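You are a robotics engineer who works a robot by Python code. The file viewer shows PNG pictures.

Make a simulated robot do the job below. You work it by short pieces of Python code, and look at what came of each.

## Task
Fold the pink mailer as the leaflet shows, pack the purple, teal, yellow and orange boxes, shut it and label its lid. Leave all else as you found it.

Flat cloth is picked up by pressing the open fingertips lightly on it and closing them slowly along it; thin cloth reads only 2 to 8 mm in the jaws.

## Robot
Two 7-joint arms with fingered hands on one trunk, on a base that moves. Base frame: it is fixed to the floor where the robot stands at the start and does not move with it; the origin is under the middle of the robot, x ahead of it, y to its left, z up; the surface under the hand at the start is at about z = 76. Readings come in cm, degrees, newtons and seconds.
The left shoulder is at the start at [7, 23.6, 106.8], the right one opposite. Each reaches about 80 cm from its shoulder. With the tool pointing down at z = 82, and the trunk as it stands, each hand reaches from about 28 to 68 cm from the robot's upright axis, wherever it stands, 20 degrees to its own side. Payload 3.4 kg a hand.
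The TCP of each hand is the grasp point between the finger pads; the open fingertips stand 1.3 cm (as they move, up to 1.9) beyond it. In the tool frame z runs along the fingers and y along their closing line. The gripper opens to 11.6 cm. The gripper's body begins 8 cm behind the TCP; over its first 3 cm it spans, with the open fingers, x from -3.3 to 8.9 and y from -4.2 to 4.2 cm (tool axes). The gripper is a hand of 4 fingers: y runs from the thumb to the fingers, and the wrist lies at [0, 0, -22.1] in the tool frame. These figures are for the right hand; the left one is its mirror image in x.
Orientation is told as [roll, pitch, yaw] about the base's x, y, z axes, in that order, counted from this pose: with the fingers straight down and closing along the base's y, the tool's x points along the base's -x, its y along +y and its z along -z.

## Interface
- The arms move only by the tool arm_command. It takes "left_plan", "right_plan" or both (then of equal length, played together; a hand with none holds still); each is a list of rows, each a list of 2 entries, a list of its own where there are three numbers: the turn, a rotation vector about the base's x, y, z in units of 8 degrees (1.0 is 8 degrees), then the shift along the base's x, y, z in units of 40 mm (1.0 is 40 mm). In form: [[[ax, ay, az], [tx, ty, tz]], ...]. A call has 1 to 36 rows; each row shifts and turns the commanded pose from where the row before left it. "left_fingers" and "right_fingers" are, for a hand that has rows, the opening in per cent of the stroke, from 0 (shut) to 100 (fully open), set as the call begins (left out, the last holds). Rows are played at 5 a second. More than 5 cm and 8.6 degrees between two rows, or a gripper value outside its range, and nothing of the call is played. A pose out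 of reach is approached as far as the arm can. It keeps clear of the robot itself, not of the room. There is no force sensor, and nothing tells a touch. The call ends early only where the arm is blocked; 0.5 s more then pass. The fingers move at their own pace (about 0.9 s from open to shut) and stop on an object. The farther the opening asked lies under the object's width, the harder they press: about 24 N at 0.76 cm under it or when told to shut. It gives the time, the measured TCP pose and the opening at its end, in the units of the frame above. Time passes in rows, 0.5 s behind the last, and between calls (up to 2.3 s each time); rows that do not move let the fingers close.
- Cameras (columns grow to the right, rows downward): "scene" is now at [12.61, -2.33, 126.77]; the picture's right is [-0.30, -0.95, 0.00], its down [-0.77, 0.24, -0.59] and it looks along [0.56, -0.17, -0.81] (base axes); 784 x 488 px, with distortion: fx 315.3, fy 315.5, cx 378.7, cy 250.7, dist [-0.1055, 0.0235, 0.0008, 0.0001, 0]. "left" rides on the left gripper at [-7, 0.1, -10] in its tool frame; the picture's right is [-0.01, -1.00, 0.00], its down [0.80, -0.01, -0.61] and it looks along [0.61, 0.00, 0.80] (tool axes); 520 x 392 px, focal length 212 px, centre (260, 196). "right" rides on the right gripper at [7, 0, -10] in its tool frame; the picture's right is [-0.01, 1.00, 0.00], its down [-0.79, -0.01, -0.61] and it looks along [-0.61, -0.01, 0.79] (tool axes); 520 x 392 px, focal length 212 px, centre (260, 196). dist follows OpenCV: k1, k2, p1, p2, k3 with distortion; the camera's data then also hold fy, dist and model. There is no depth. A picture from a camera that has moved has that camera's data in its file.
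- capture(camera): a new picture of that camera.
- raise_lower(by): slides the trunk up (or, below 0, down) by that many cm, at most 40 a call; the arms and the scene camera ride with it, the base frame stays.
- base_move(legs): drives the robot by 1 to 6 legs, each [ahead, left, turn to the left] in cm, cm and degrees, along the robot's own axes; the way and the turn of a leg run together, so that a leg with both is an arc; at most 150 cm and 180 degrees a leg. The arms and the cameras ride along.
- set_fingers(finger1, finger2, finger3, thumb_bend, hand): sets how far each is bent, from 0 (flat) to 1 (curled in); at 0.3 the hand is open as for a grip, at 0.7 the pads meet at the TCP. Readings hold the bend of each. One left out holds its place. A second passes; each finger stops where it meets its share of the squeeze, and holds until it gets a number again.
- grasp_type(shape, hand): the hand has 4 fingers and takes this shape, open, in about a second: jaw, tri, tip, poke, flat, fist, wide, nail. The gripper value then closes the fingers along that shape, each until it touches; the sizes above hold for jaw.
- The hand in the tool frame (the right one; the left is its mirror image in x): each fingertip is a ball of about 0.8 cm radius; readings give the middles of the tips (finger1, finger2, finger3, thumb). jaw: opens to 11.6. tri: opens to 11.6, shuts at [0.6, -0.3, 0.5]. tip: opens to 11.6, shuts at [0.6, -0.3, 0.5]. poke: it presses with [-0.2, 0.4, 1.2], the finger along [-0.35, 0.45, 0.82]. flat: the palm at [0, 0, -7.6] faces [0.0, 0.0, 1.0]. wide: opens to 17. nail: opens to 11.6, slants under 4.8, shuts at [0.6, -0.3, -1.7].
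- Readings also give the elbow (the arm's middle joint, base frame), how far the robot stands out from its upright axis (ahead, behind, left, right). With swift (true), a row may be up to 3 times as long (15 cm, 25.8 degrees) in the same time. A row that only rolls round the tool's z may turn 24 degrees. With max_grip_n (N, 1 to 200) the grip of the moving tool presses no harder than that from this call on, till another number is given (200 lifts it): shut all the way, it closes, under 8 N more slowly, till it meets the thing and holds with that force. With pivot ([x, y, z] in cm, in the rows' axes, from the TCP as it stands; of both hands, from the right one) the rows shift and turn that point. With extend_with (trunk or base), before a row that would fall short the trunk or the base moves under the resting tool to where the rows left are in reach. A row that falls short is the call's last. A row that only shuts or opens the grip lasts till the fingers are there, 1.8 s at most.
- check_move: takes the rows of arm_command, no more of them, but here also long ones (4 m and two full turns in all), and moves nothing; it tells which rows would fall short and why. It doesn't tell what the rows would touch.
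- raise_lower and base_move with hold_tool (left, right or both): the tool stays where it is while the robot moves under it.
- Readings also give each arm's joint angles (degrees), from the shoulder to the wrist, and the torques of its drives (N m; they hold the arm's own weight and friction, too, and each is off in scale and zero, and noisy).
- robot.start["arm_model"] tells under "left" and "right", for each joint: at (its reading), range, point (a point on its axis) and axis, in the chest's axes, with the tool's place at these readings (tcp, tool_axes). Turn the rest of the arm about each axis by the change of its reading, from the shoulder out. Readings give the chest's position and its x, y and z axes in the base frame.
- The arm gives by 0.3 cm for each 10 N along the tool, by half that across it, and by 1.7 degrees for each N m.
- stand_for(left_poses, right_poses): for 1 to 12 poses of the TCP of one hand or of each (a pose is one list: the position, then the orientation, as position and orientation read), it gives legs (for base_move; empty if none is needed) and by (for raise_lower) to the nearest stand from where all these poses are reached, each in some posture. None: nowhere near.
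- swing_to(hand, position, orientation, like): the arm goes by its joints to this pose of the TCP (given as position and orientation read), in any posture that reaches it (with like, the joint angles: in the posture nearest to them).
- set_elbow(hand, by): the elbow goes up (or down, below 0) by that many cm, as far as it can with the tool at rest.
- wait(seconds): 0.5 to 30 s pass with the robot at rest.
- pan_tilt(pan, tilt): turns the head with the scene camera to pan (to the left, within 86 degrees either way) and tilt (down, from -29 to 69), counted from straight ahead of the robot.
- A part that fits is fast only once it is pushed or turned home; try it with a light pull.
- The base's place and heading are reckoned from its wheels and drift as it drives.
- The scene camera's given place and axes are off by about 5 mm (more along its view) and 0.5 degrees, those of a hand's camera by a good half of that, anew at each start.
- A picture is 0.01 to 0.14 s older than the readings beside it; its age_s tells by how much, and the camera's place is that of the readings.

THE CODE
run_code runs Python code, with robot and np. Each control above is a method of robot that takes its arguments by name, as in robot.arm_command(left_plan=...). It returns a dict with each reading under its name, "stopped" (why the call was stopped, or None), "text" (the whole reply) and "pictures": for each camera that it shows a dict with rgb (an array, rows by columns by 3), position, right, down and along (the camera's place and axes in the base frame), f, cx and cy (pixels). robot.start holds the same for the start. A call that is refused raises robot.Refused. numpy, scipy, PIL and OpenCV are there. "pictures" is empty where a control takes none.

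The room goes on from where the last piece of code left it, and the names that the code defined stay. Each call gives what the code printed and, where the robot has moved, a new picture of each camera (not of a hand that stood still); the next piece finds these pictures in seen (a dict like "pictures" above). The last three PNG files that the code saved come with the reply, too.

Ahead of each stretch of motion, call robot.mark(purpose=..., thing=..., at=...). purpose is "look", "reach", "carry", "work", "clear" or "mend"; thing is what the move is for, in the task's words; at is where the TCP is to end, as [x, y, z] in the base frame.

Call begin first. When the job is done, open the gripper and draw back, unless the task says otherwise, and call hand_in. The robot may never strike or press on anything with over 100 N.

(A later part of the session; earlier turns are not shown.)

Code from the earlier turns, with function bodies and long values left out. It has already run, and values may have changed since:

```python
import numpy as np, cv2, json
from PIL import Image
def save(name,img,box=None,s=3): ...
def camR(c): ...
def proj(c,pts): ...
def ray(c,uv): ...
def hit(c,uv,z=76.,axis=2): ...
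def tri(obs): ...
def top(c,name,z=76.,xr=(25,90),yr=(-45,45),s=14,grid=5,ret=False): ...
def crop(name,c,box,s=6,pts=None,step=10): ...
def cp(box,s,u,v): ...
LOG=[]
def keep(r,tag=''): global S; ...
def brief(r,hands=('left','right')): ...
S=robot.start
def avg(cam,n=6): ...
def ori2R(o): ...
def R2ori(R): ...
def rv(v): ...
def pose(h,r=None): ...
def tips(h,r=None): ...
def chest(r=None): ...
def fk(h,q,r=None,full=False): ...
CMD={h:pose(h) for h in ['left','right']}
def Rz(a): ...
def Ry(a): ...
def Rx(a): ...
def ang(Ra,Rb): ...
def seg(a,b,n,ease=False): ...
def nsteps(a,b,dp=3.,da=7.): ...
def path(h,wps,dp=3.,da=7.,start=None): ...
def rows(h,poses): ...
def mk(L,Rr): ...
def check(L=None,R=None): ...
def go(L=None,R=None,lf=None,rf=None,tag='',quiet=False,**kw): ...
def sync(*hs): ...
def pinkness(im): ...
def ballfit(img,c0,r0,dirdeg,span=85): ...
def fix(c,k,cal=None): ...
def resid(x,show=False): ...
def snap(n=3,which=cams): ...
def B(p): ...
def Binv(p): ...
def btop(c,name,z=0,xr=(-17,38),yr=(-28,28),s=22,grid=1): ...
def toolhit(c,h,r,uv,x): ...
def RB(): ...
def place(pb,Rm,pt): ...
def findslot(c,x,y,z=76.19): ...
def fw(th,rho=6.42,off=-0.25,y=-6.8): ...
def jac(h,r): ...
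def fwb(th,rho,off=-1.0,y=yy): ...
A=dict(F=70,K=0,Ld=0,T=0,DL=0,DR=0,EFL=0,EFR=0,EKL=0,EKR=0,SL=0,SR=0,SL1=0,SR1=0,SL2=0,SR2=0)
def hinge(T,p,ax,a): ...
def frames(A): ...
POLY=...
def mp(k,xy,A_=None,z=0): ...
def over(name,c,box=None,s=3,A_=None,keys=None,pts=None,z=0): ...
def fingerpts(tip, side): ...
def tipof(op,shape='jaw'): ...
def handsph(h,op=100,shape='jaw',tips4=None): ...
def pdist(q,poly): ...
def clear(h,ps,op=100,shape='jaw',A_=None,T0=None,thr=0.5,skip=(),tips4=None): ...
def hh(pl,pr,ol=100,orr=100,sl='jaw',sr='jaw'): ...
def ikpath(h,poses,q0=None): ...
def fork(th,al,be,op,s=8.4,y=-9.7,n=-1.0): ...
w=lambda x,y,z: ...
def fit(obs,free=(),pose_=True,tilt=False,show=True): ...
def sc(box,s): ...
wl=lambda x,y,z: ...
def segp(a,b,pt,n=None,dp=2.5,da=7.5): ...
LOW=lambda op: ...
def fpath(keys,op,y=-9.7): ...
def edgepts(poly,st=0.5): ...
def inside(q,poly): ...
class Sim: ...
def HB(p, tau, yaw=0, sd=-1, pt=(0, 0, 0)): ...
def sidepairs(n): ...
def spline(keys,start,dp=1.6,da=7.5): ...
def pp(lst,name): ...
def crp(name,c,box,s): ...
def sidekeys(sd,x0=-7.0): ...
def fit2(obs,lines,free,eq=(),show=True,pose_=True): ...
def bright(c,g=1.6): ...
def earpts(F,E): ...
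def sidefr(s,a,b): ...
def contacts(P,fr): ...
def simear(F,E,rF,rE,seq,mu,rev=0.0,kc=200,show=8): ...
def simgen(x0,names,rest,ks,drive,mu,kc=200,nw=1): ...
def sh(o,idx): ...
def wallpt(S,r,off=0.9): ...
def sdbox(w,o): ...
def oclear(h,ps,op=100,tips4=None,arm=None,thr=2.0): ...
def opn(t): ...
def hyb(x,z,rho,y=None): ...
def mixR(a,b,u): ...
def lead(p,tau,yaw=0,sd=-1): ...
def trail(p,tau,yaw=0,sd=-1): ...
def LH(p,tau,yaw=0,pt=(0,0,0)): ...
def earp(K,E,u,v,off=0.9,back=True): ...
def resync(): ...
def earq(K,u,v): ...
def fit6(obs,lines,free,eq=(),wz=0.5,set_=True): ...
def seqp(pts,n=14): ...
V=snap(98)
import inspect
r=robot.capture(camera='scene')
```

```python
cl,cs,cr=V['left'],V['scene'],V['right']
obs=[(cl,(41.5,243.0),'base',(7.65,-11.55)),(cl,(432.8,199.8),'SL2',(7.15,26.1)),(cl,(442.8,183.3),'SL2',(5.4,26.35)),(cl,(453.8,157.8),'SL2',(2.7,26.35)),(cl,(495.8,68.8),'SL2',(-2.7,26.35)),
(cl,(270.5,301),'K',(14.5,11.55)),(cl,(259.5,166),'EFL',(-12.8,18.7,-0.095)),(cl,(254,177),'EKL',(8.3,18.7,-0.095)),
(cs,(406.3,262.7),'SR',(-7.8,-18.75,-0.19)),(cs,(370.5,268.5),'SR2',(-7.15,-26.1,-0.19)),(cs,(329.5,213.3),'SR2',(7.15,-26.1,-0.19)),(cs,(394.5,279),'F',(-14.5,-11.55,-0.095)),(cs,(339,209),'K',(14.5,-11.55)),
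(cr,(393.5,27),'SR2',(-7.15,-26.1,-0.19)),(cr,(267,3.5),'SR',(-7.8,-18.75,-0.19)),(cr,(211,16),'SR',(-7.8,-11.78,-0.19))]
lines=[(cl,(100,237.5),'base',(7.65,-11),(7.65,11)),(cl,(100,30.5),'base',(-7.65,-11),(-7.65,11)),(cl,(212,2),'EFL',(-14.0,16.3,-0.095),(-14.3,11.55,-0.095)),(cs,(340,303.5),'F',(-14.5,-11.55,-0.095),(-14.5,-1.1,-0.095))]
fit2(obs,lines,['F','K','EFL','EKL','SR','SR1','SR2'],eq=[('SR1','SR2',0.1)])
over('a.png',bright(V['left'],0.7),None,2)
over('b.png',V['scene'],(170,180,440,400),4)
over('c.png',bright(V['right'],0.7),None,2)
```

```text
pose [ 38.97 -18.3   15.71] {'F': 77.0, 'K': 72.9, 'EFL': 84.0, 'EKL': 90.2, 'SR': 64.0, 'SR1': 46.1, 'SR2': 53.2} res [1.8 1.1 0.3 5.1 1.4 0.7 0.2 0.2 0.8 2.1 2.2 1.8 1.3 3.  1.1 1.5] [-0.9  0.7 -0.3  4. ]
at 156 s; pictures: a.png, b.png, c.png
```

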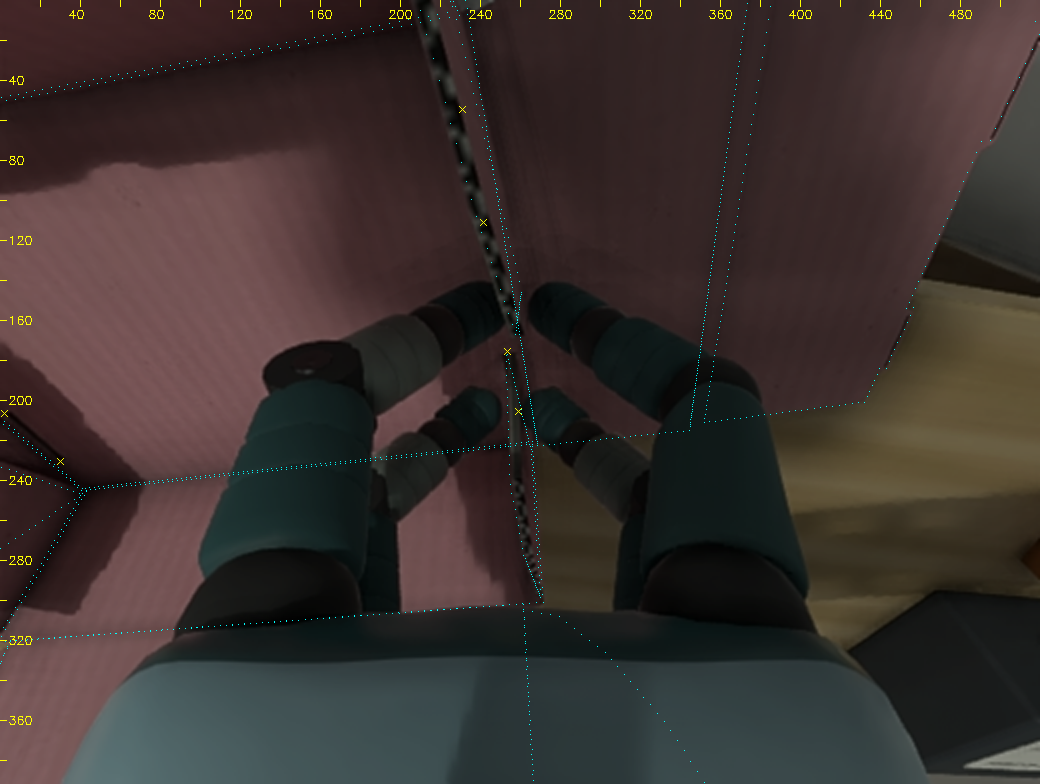

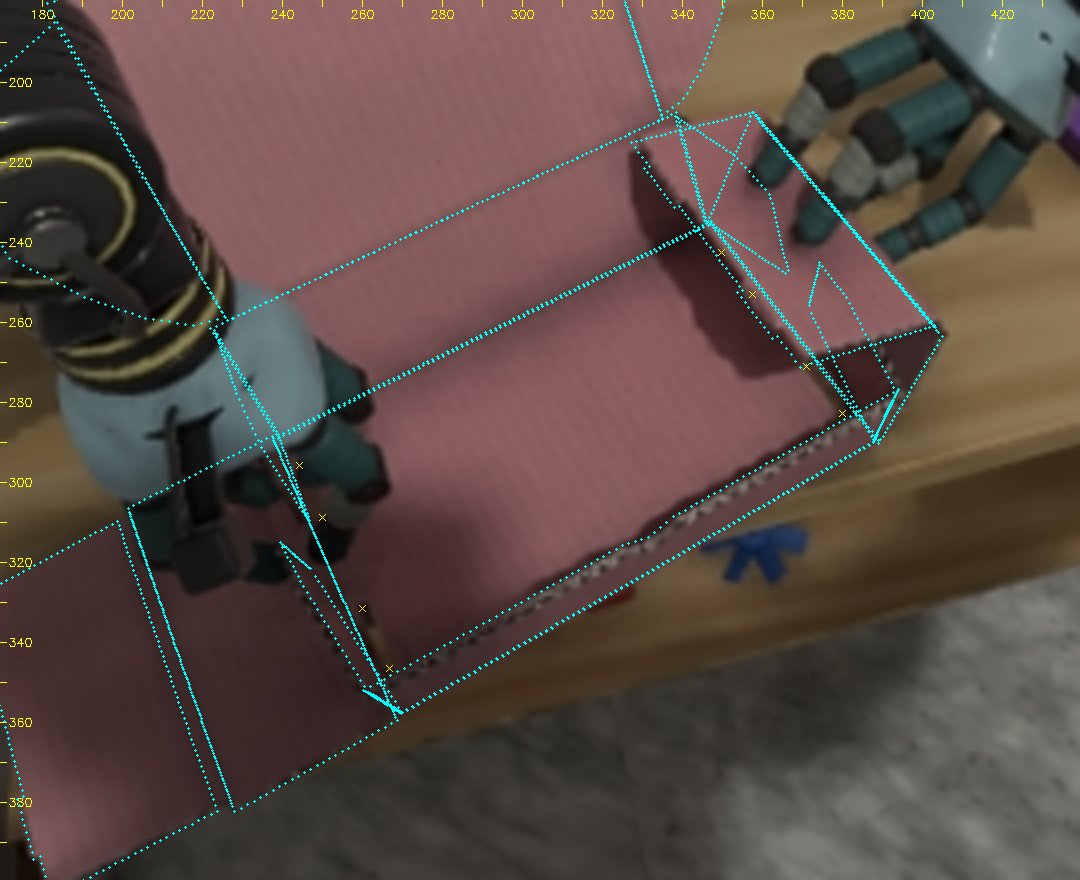

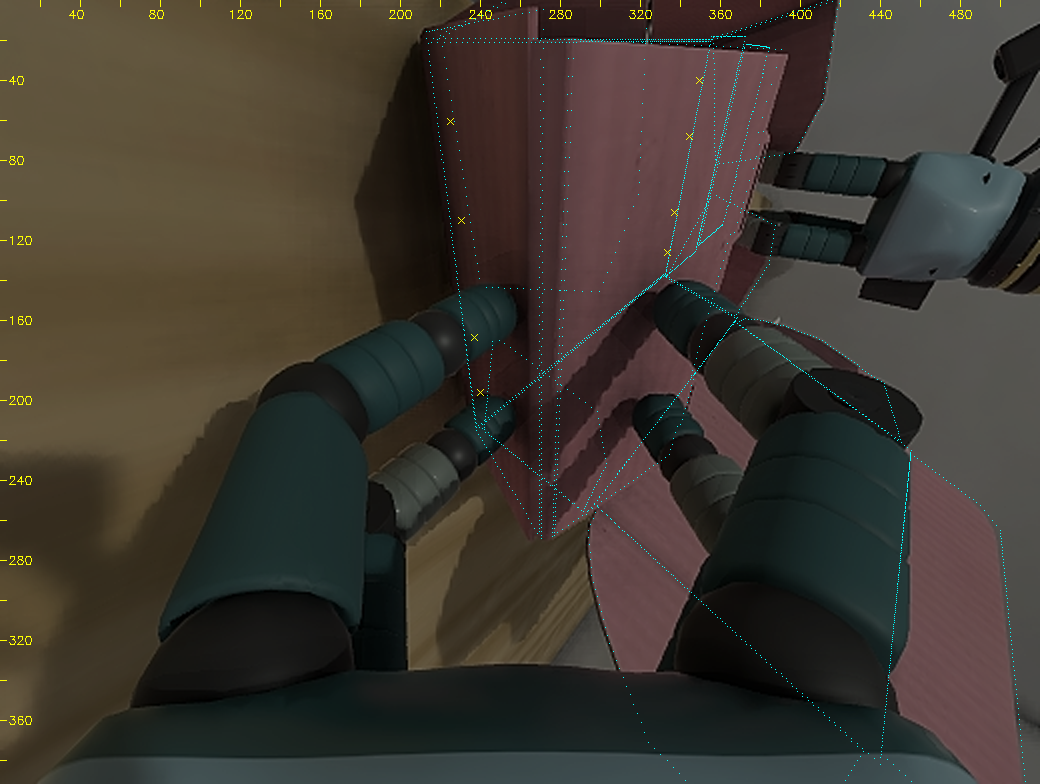

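```python
print(Binv(tips('left')).round(2), Binv(CMD['left'][0]).round(2))
p0,R_=CMD['left']
tgt=(p0+np.array([0,0,-1.8]),R_)
robot.mark(purpose='work',thing='pink mailer: bring front and back walls upright',at=[float(v) for v in tgt[0].round(1)])
r=go(L=seg(CMD['left'],tgt,5,ease=True),tag='draw down')
print(r['left_fingertips'],Binv(tips('left')).round(2))
V=snap(3)
over('a.png',bright(V['left'],0.7),None,2)
over('b.png',V['scene'],(170,180,440,400),4)
over('c.png',bright(V['right'],0.7),None,2)
```

```text
[[-1.48  9.87  3.68]
 [ 2.26  9.09  3.62]
 [ 2.94 13.67  3.67]
 [-0.89 13.62  3.68]] [ 0.82 11.61  4.1 ]
left p [36.46 -6.89 79.74] ori [0.0, 0.4, -173.0] err [-0.16  0.01  1.2 ] [ 0.  -0.4 -0.3] open 0.76 elb [24.43, 20.86, 103.54] q [81.9, 42.4, -90.0, 113.9, -97.9, 87.4, 168.6]
right p [ 43.01 -32.97  82.23] ori [52.1, 0.0, 14.4] err [-0.06  0.05  0.15] [0.1 0.  0.1] open 3.63 elb [19.61, -62.68, 99.72] q [66.8, 52.5, -76.4, 83.5, -51.1, 73.6, 94.5]
[[-1.95, 0.21, 0.19], [1.84, 0.35, 0.29], [1.88, -0.83, 0.33], [-1.8, -1.02, 0.36]] [[-1.29 11.75  3.3 ]
 [ 2.44 11.04  3.22]
 [ 2.66 12.2   3.18]
 [-0.95 12.94  3.13]]
at 158 s; pictures: scene, left, a.png, b.png, c.png
```

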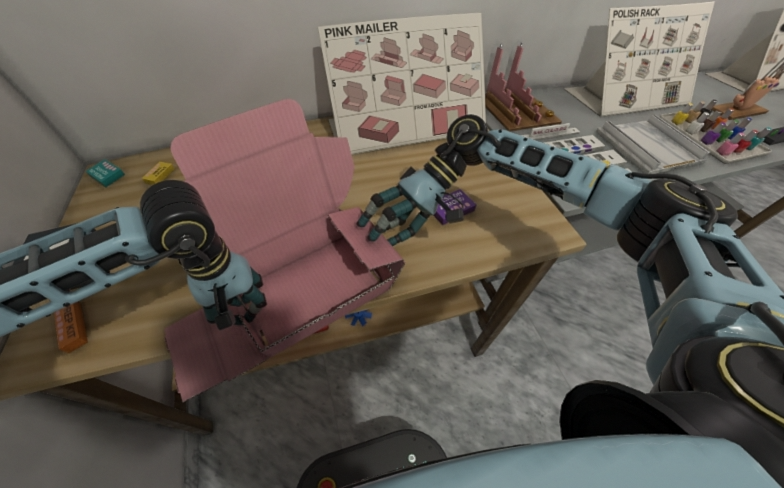

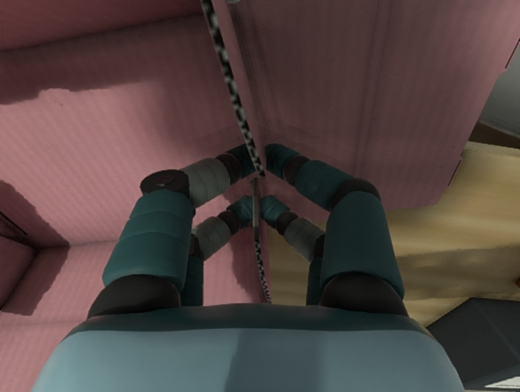

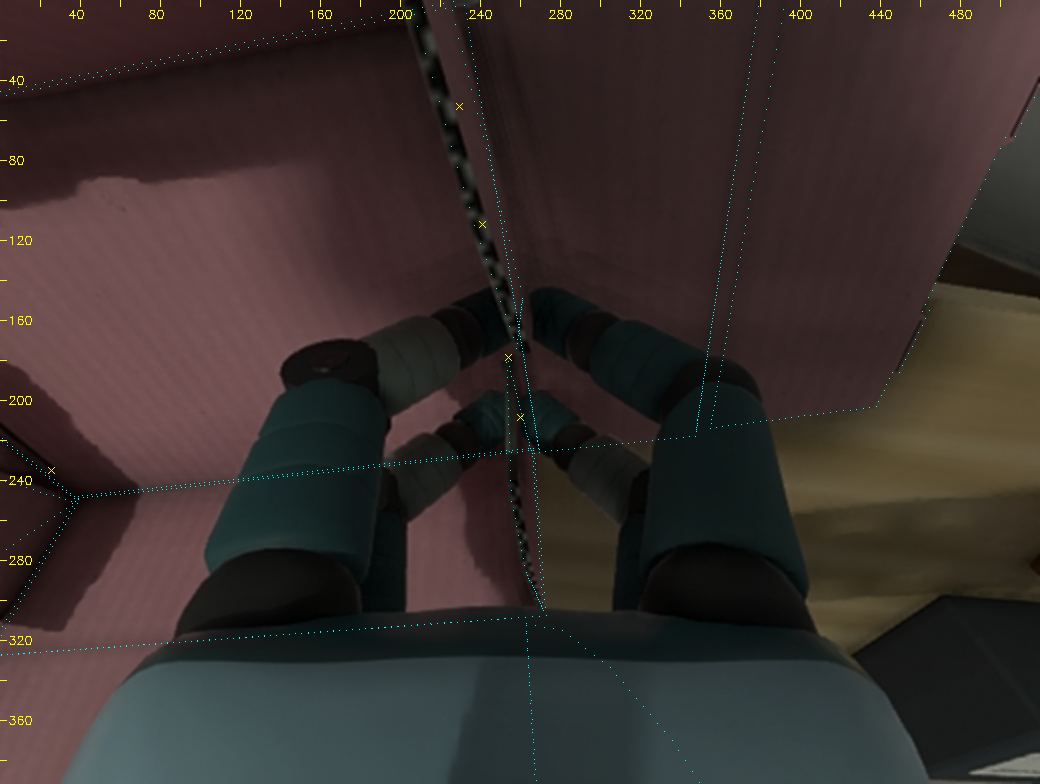

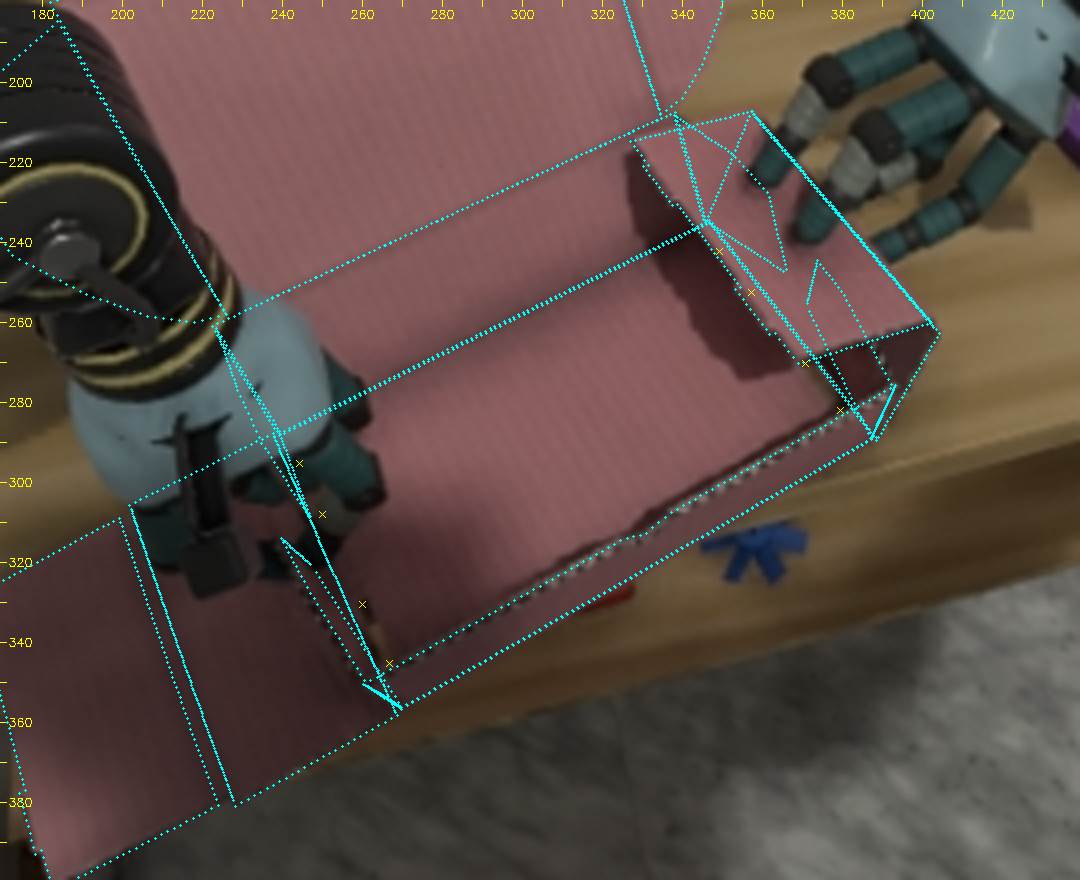

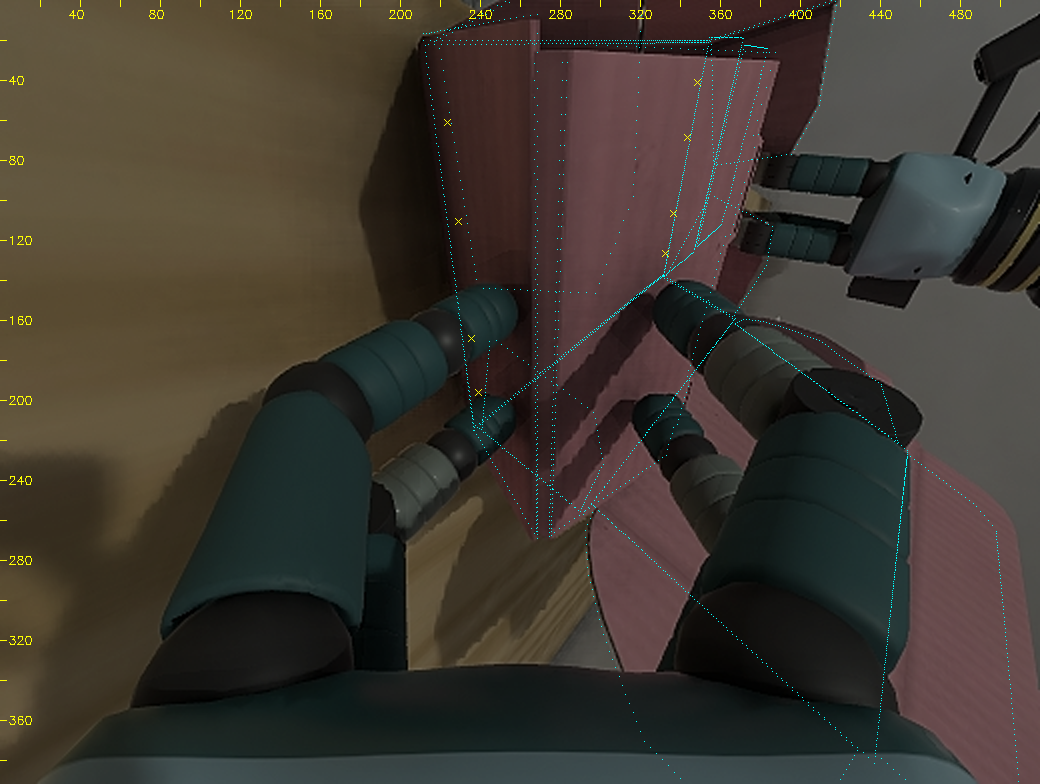

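```python
r=go(L=[CMD['left']]*4,lf=0,max_grip_n=8,tag='ease grip')
print(r['left_fingertips'],Binv(tips('left')).round(2))
V=snap(3)
over('a.png',bright(V['left'],0.7),None,2)
over('b.png',V['scene'],(170,180,440,400),4)
```

```text
left p [36.76 -6.75 78.99] ori [0.0, 0.1, -172.8] err [0.14 0.15 0.45] [ 0.  -0.1 -0.1] open 0.72 elb [24.39, 21.21, 103.3] q [81.4, 42.5, -90.4, 113.9, -98.5, 86.8, 168.8]
right p [ 43.05 -32.93  82.06] ori [52.0, -0.1, 14.5] err [-0.02  0.09 -0.02] [ 0.  -0.1  0.2] open 3.62 elb [19.64, -62.8, 99.85] q [66.9, 52.9, -76.3, 84.2, -51.1, 73.5, 94.7]
[[-1.92, 0.19, 0.28], [1.91, 0.58, 0.27], [1.88, -0.83, 0.33], [-1.81, -1.24, 0.37]] [[-0.93 11.81  2.47]
 [ 2.8  10.86  2.48]
 [ 2.98 12.26  2.42]
 [-0.61 13.21  2.38]]
at 159 s; pictures: scene, left, a.png, b.png
```

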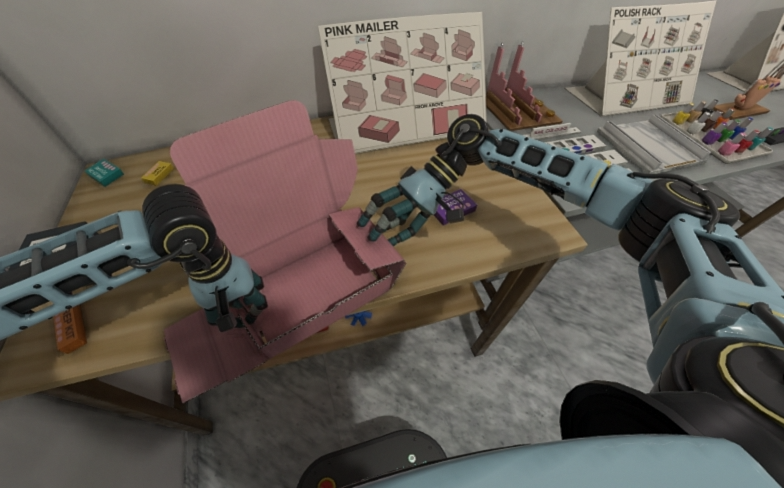

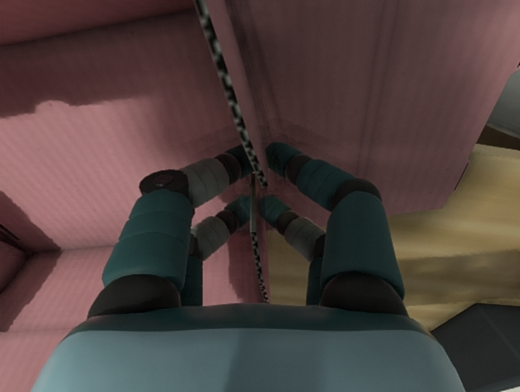

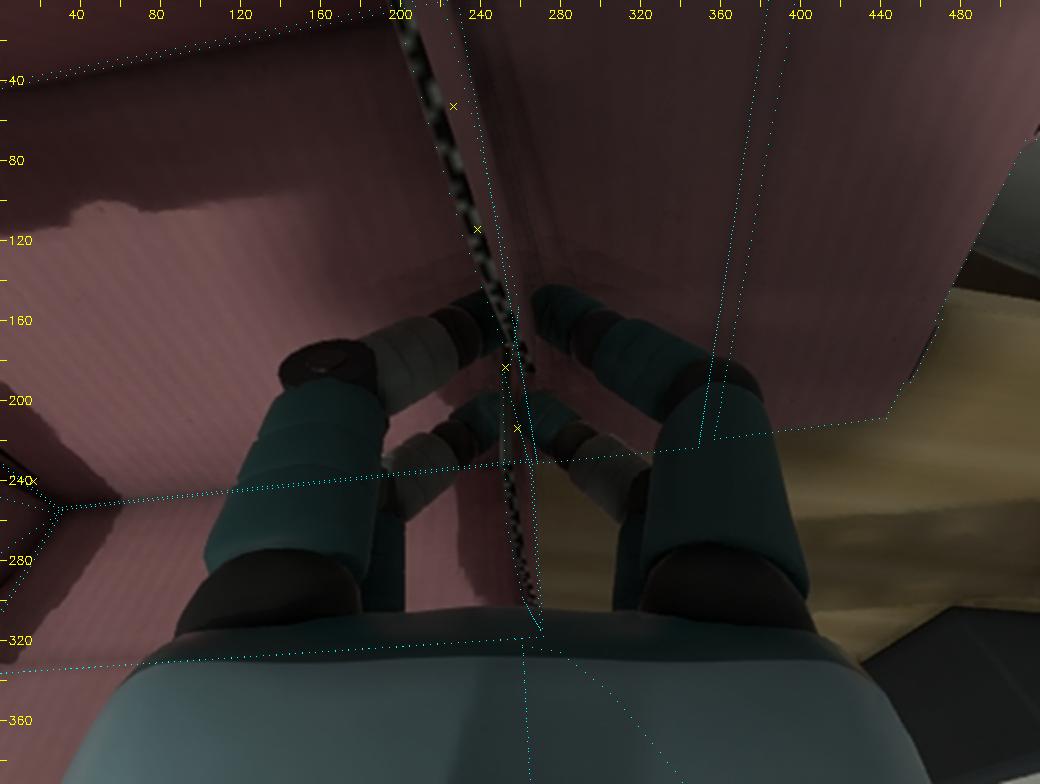

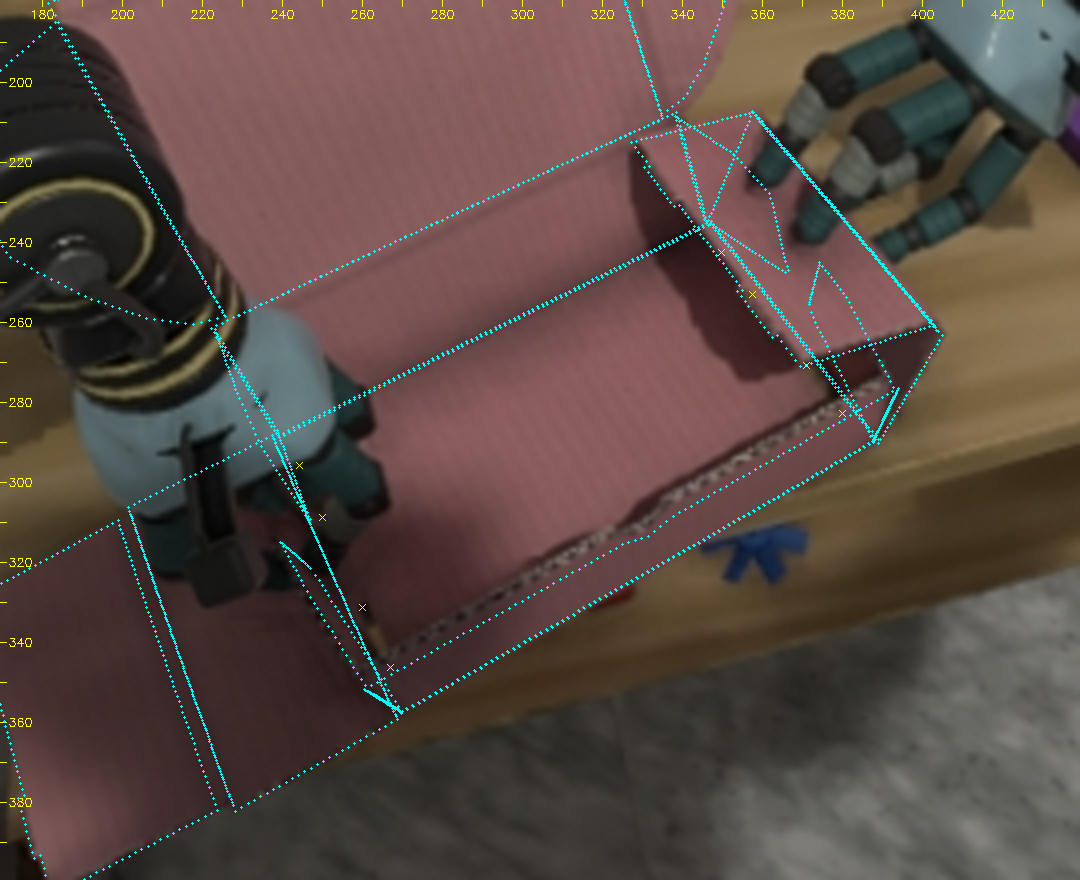

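```python
crp('a.png',bright(V['left'],0.55),(190,120,320,320),5)
crp('b.png',bright(V['scene'],0.7),(230,170,430,370),5)
over('c.png',V['scene'],(150,80,380,260),4,keys=['Ld','T','DR','DL','K'])
```

```text
at 159 s; pictures: a.png, b.png, c.png
```

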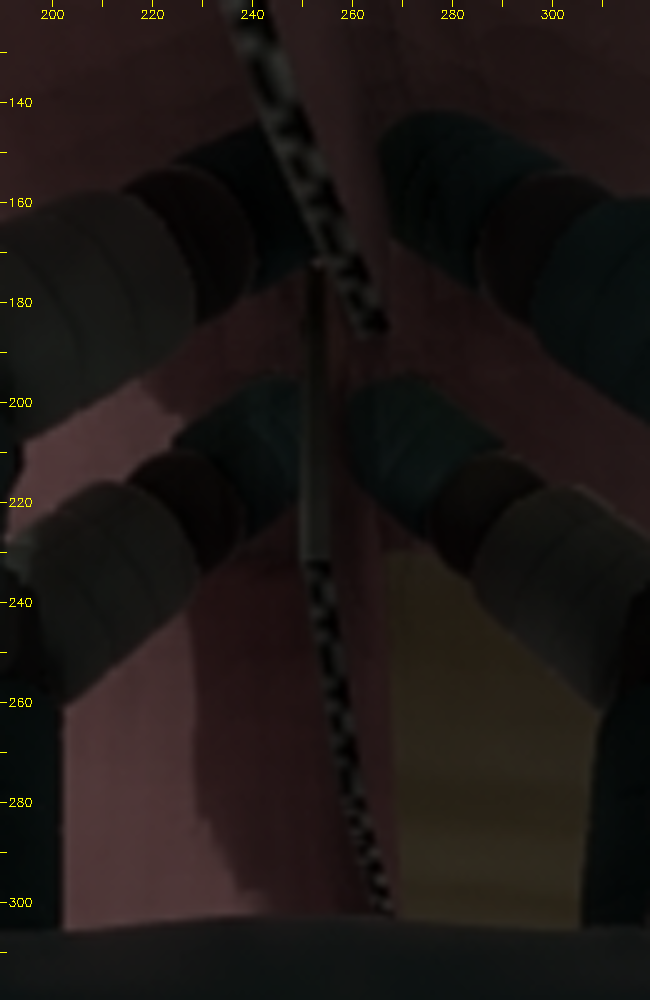

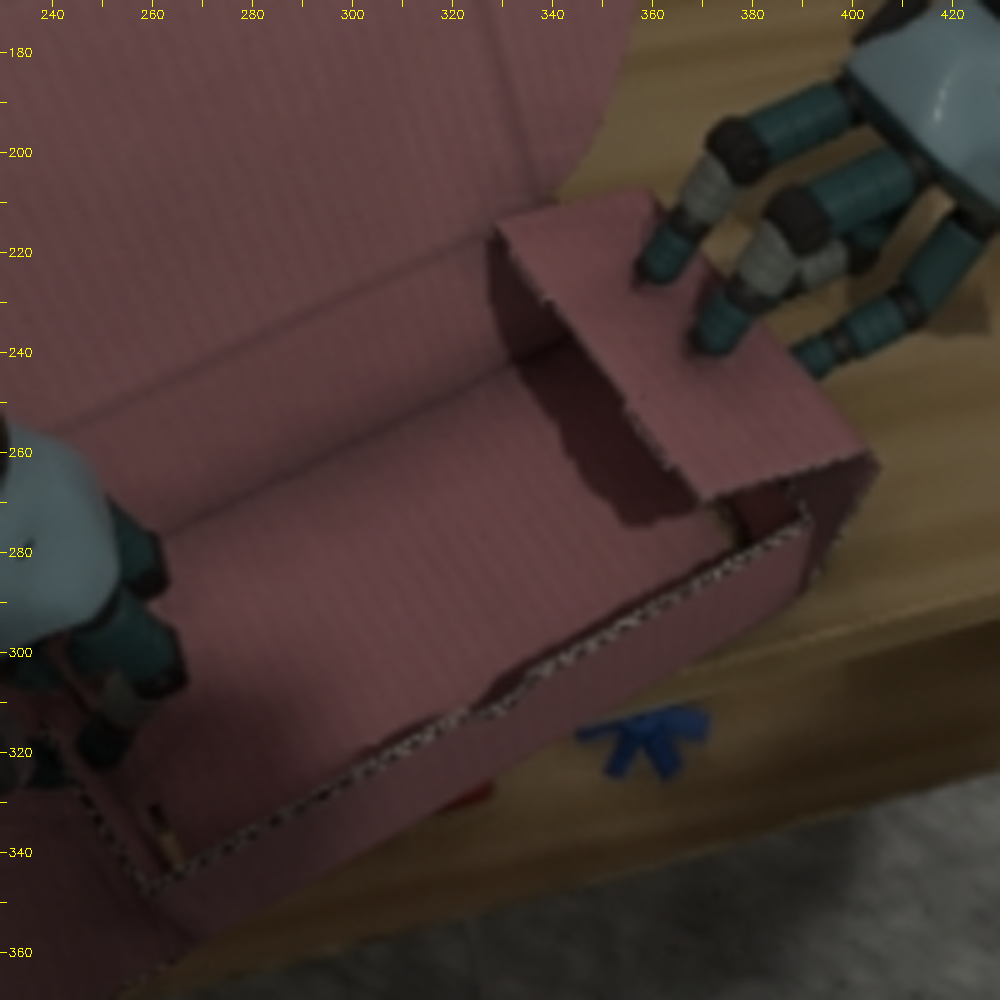

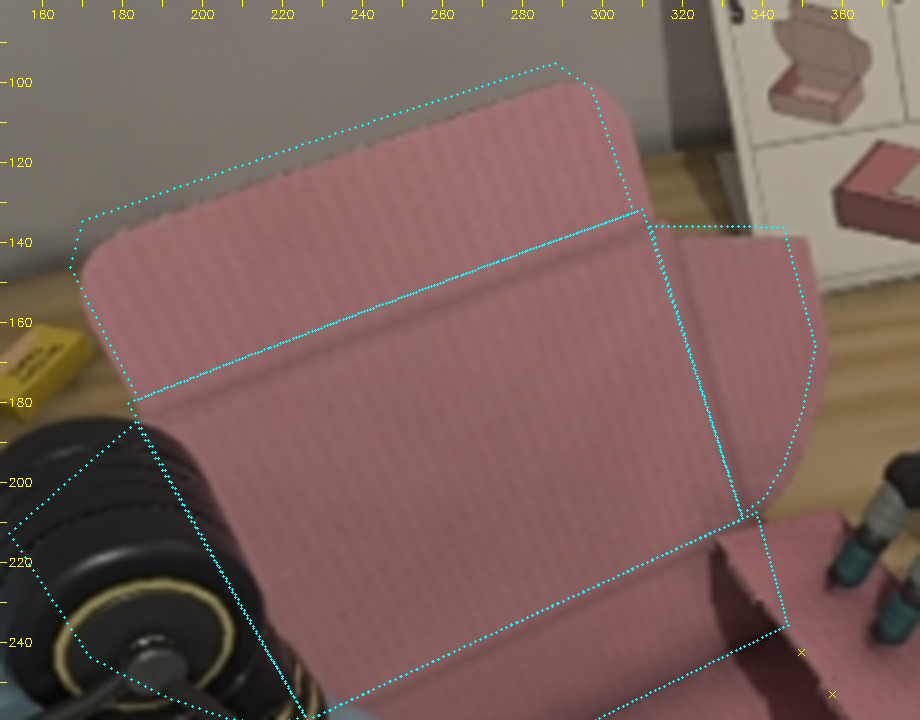

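```python
cl,cs,cr=V['left'],V['scene'],V['right']
obs=[(cl,(29,254.5),'base',(7.65,-11.55)),(cl,(443.5,208.5),'SL2',(7.15,26.1)),(cl,(454.5,191),'SL2',(5.4,26.35)),
(cl,(264.5,186),'EFL',(-12.8,18.7,-0.095)),(cl,(253,172.5),'EKL',(8.3,18.7,-0.095)),(cl,(252.7,231.5),'EKL',(12.8,18.7,-0.095)),
(cs,(405.5,262.3),'SR',(-7.8,-18.75,-0.19)),(cs,(369,270),'SR2',(-7.15,-26.1,-0.19)),(cs,(328.3,214.5),'SR2',(7.15,-26.1,-0.19)),(cs,(391.3,274.8),'F',(-14.5,-11.55,-0.095)),(cs,(258.8,347.5),'F',(-14.5,11.55,-0.095)),(cs,(351,139),'DR',(26.7,-16.8))]
lines=[(cl,(100,26),'base',(-7.65,-11),(-7.65,11)),(cl,(201,2),'EFL',(-14.0,16.3,-0.095),(-14.3,11.55,-0.095)),(cl,(266,301),'EKL',(14.0,16.3,-0.095),(14.3,11.55,-0.095)),(cs,(280,239.5),'K',(14.5,-11),(14.5,11))]
fit2(obs,lines,['F','K','Ld','EFL','EKL','SR','SR1','SR2'],eq=[('SR1','SR2',0.1)])
over('a.png',bright(V['left'],0.7),None,2)
over('b.png',V['scene'],(170,90,440,400),3)
over('c.png',bright(V['right'],0.7),None,2)
print(Binv(tips('left')).round(2),Binv(tips('right')).round(2))
```

```text
pose [ 39.01 -18.28  15.69] {'F': 82.9, 'K': 82.2, 'Ld': -10.3, 'EFL': 82.6, 'EKL': 89.8, 'SR': 63.8, 'SR1': 49.6, 'SR2': 49.8} res [2.  1.2 0.4 0.2 0.2 0.  0.9 0.8 0.9 1.4 0.5 0. ] [ 1.7  0.1  0.7 -0.9]
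[[-0.97 11.8   2.47]
 [ 2.76 10.85  2.48]
 [ 2.94 12.25  2.42]
 [-0.65 13.2   2.38]] [[ -1.95 -12.03   9.02]
 [  1.86 -12.08   9.03]
 [  1.76 -15.32   4.92]
 [ -1.82 -15.23   4.95]]
at 159 s; pictures: a.png, b.png, c.png
```

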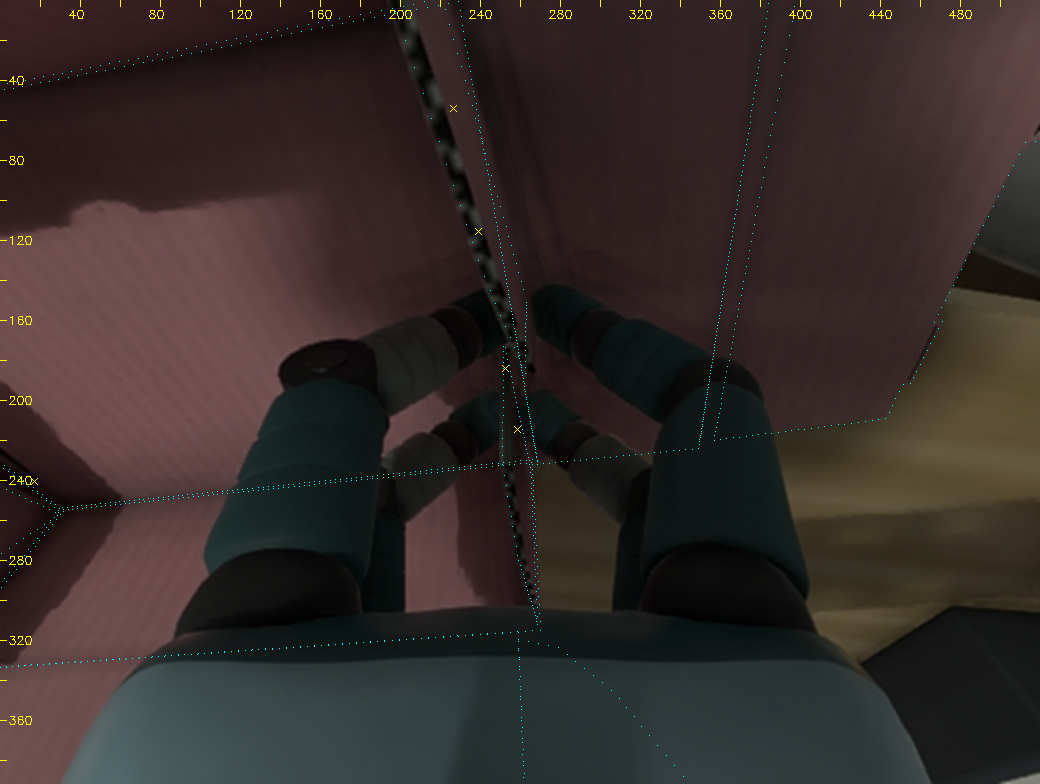

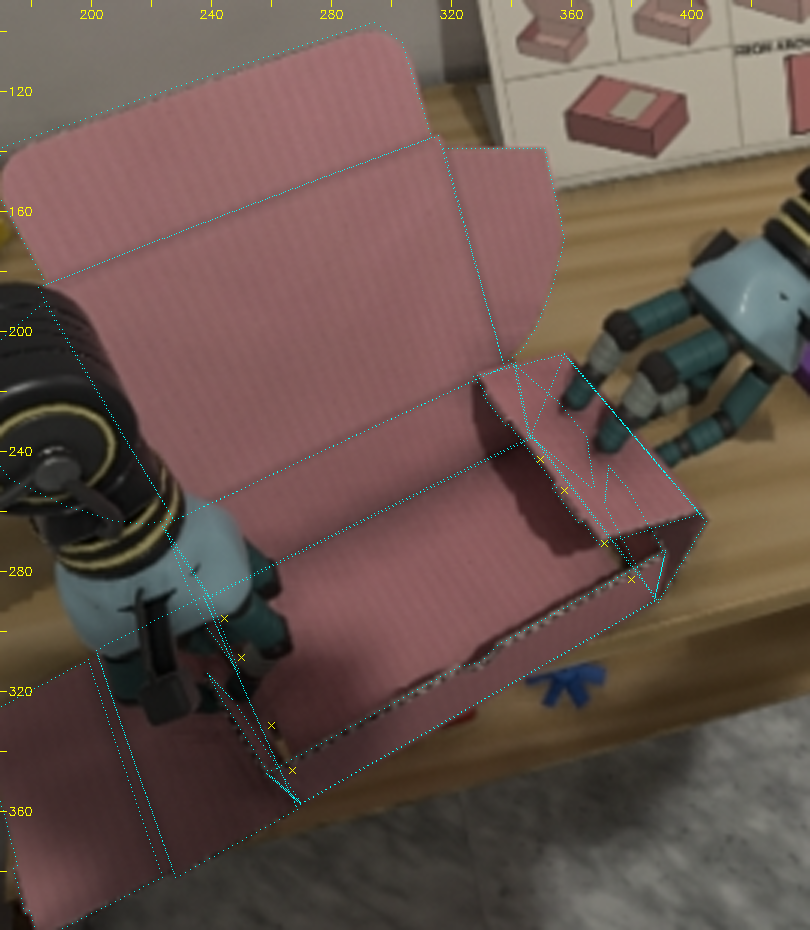

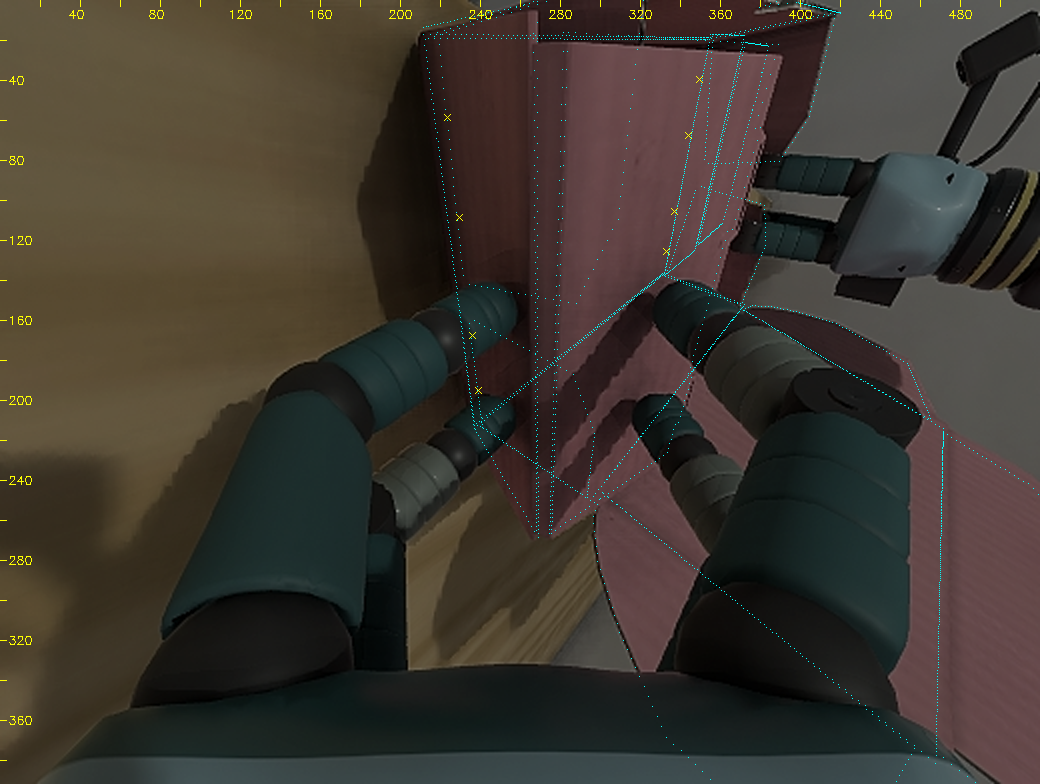

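```python
for i,(t,r) in enumerate(LOG[-34:]):
    if 'right_fingertips' in r:
        print(len(LOG)-34+i,t,r.get('clock'),'| R',r['right_position'],r['right_orientation'],r['right_shape'],r['right_bend'],[x[1] for x in r['right_fingertips']],[x[2] for x in r['right_fingertips']],'| L',r['left_position'],r['left_opening'])
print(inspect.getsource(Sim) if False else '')
```

```text
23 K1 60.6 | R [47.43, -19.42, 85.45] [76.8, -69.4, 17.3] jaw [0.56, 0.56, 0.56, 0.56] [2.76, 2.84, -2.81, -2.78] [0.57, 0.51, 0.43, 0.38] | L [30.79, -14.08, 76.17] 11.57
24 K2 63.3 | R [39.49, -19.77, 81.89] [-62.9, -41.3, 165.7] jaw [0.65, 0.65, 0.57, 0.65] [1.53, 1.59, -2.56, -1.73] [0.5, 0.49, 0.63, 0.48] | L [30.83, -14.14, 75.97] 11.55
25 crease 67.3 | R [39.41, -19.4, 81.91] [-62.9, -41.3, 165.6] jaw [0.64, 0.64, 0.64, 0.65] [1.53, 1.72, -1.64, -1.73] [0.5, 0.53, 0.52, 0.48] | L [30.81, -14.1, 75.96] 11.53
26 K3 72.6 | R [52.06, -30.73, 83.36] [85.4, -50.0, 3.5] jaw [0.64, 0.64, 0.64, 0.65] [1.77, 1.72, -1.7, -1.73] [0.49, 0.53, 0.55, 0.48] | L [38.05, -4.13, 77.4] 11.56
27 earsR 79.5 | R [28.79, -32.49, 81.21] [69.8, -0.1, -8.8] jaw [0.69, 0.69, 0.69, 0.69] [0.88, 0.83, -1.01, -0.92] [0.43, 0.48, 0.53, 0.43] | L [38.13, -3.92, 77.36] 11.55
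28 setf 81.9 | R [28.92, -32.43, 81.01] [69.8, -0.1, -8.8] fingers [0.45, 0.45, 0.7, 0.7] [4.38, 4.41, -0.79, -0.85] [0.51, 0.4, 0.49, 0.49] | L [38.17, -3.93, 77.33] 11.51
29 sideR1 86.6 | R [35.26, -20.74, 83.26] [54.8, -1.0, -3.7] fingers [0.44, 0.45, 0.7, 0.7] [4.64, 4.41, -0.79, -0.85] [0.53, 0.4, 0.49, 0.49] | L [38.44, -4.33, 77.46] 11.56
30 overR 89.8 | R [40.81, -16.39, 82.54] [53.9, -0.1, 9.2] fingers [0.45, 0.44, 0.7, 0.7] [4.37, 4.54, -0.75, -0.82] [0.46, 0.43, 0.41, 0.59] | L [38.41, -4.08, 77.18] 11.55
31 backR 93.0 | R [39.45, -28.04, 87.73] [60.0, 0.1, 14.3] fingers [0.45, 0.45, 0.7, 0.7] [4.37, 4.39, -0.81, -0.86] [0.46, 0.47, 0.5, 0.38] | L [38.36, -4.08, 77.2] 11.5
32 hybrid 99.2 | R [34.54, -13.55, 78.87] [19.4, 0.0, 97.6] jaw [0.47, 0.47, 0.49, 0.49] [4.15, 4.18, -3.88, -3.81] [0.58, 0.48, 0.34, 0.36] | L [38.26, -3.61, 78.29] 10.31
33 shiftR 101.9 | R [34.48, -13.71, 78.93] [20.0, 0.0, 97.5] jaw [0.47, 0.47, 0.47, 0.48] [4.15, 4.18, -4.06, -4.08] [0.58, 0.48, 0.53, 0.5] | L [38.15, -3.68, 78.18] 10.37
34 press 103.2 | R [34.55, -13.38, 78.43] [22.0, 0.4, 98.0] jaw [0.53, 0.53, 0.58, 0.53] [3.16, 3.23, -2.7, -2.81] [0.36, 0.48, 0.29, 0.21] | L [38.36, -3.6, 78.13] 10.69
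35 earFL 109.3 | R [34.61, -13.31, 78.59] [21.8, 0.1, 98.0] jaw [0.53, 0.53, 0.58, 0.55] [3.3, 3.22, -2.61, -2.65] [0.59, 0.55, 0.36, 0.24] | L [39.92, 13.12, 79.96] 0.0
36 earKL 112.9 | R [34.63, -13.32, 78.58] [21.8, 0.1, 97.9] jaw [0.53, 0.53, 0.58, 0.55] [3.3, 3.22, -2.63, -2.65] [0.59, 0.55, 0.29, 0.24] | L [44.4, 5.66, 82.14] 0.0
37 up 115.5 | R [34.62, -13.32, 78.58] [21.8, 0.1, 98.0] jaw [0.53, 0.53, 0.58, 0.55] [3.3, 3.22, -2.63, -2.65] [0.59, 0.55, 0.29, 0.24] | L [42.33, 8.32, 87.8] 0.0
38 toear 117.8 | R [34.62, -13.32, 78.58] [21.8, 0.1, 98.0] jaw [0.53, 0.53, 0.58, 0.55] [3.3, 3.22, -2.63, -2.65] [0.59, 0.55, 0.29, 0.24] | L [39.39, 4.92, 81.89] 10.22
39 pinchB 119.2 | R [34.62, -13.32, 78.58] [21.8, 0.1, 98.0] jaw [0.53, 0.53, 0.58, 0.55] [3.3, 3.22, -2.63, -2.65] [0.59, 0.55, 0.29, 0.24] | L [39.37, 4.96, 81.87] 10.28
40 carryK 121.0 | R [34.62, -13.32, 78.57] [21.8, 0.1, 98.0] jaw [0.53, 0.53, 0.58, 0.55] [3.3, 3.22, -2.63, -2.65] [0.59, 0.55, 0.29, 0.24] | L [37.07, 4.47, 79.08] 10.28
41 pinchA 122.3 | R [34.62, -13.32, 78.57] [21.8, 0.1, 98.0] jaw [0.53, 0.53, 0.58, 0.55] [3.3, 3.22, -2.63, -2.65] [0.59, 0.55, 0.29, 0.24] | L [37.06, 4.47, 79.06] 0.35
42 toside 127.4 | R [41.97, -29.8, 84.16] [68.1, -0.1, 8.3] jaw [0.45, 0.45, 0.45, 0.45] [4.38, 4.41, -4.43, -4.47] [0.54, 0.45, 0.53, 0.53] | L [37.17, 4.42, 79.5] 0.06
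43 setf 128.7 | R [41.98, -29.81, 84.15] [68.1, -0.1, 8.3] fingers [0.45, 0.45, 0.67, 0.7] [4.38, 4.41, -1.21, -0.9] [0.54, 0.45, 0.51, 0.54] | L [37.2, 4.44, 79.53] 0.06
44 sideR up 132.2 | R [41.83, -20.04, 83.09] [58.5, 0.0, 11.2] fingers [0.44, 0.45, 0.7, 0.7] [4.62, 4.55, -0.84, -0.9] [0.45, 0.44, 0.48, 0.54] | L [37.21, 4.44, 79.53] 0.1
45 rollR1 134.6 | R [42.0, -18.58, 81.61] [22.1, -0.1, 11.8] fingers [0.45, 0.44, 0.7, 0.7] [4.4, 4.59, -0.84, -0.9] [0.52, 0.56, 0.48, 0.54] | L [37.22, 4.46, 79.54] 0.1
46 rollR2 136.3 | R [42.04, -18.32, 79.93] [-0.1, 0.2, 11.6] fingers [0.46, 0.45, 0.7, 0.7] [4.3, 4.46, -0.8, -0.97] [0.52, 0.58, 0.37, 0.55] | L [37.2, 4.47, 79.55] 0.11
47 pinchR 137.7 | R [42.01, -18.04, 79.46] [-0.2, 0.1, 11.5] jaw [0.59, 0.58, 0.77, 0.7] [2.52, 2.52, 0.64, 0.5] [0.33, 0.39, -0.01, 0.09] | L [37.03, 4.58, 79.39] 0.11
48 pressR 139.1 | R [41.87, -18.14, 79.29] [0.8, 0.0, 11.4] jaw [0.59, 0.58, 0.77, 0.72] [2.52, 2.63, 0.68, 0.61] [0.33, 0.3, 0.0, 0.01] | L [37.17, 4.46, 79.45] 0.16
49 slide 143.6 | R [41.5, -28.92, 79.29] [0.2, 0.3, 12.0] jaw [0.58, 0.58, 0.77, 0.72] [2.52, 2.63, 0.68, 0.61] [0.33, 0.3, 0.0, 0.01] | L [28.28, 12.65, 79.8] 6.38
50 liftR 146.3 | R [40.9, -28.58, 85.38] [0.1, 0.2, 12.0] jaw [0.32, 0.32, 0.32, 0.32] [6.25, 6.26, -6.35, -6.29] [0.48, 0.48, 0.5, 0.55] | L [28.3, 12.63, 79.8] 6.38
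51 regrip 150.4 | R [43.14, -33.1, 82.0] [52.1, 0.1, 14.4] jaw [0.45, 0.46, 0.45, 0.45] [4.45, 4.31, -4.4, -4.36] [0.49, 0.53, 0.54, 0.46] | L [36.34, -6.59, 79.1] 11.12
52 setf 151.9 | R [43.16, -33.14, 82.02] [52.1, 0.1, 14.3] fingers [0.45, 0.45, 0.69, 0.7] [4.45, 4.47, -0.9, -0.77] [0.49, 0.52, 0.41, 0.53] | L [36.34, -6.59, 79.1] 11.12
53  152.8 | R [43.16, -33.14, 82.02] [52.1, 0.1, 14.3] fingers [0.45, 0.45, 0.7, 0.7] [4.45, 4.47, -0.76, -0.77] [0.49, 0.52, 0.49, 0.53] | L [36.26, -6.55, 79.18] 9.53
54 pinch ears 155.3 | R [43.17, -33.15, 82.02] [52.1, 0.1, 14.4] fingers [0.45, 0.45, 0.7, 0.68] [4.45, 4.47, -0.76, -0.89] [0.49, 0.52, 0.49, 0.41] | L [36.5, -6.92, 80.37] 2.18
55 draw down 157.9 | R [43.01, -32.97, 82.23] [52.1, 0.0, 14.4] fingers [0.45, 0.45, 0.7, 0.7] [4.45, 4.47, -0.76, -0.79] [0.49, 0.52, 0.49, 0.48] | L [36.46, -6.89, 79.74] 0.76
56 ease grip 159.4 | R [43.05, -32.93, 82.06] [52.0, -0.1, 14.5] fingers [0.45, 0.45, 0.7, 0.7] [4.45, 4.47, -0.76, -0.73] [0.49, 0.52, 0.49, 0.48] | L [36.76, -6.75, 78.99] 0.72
at 159 s; pictures: none, as the robot has not moved
```

```python
p0,R_=CMD['left']; tl=(p0+np.array([0,0,-0.65]),R_)
Rr=[CMD['right']]*1+spline([trail((0,-14.6,4.9),45),trail((0,-13.4,5.0),36),trail((0,-12.75,5.0),28)],CMD['right'],dp=1.2,da=4.5)
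Ll=seg(CMD['left'],tl,3); Ll+= [tl]*(len(Rr)-3)
print(len(Rr)); print(check(Ll,Rr) if False else '')
robot.mark(purpose='work',thing='pink mailer: raise the right side wall',at=[float(v) for v in Rr[-1][0].round(1)])
r=go(L=Ll,R=Rr,tag='raise SR')
print(Binv(tips('left')).round(2),Binv(tips('right')).round(2))
V=snap(3)
A.update(SR=89,SR1=50,SR2=50,F=88,K=88,EFR=89,EKR=89)
over('a.png',bright(V['left'],0.7),None,2)
over('b.png',V['scene'],(230,170,430,370),5)
over('c.png',bright(V['right'],0.7),None,2)
```

```text
8

left p [36.61 -6.9  78.22] ori [0.0, 0.0, -172.7] err [-0.01  0.    0.33] [0. 0. 0.] open 0.7 elb [23.95, 20.95, 102.89] q [80.6, 42.4, -91.0, 113.6, -99.5, 86.0, 168.8]
right p [ 42.29 -30.14  82.07] ori [27.9, 0.1, 15.6] err [-0.04 -0.04  0.01] [-0.1  0.1 -0.1] open 3.74 elb [22.66, -60.94, 102.97] q [79.1, 47.5, -84.4, 95.8, -73.3, 73.9, 118.6]
[[-1.15 11.56  1.62]
 [ 2.57 10.75  1.71]
 [ 2.75 12.15  1.65]
 [-0.97 13.12  1.58]] [[ -1.98  -8.14   7.48]
 [  1.83  -8.12   7.46]
 [  1.78 -12.75   5.04]
 [ -1.88 -12.76   5.  ]]
at 162 s; pictures: scene, right, left, a.png, b.png, c.png
```

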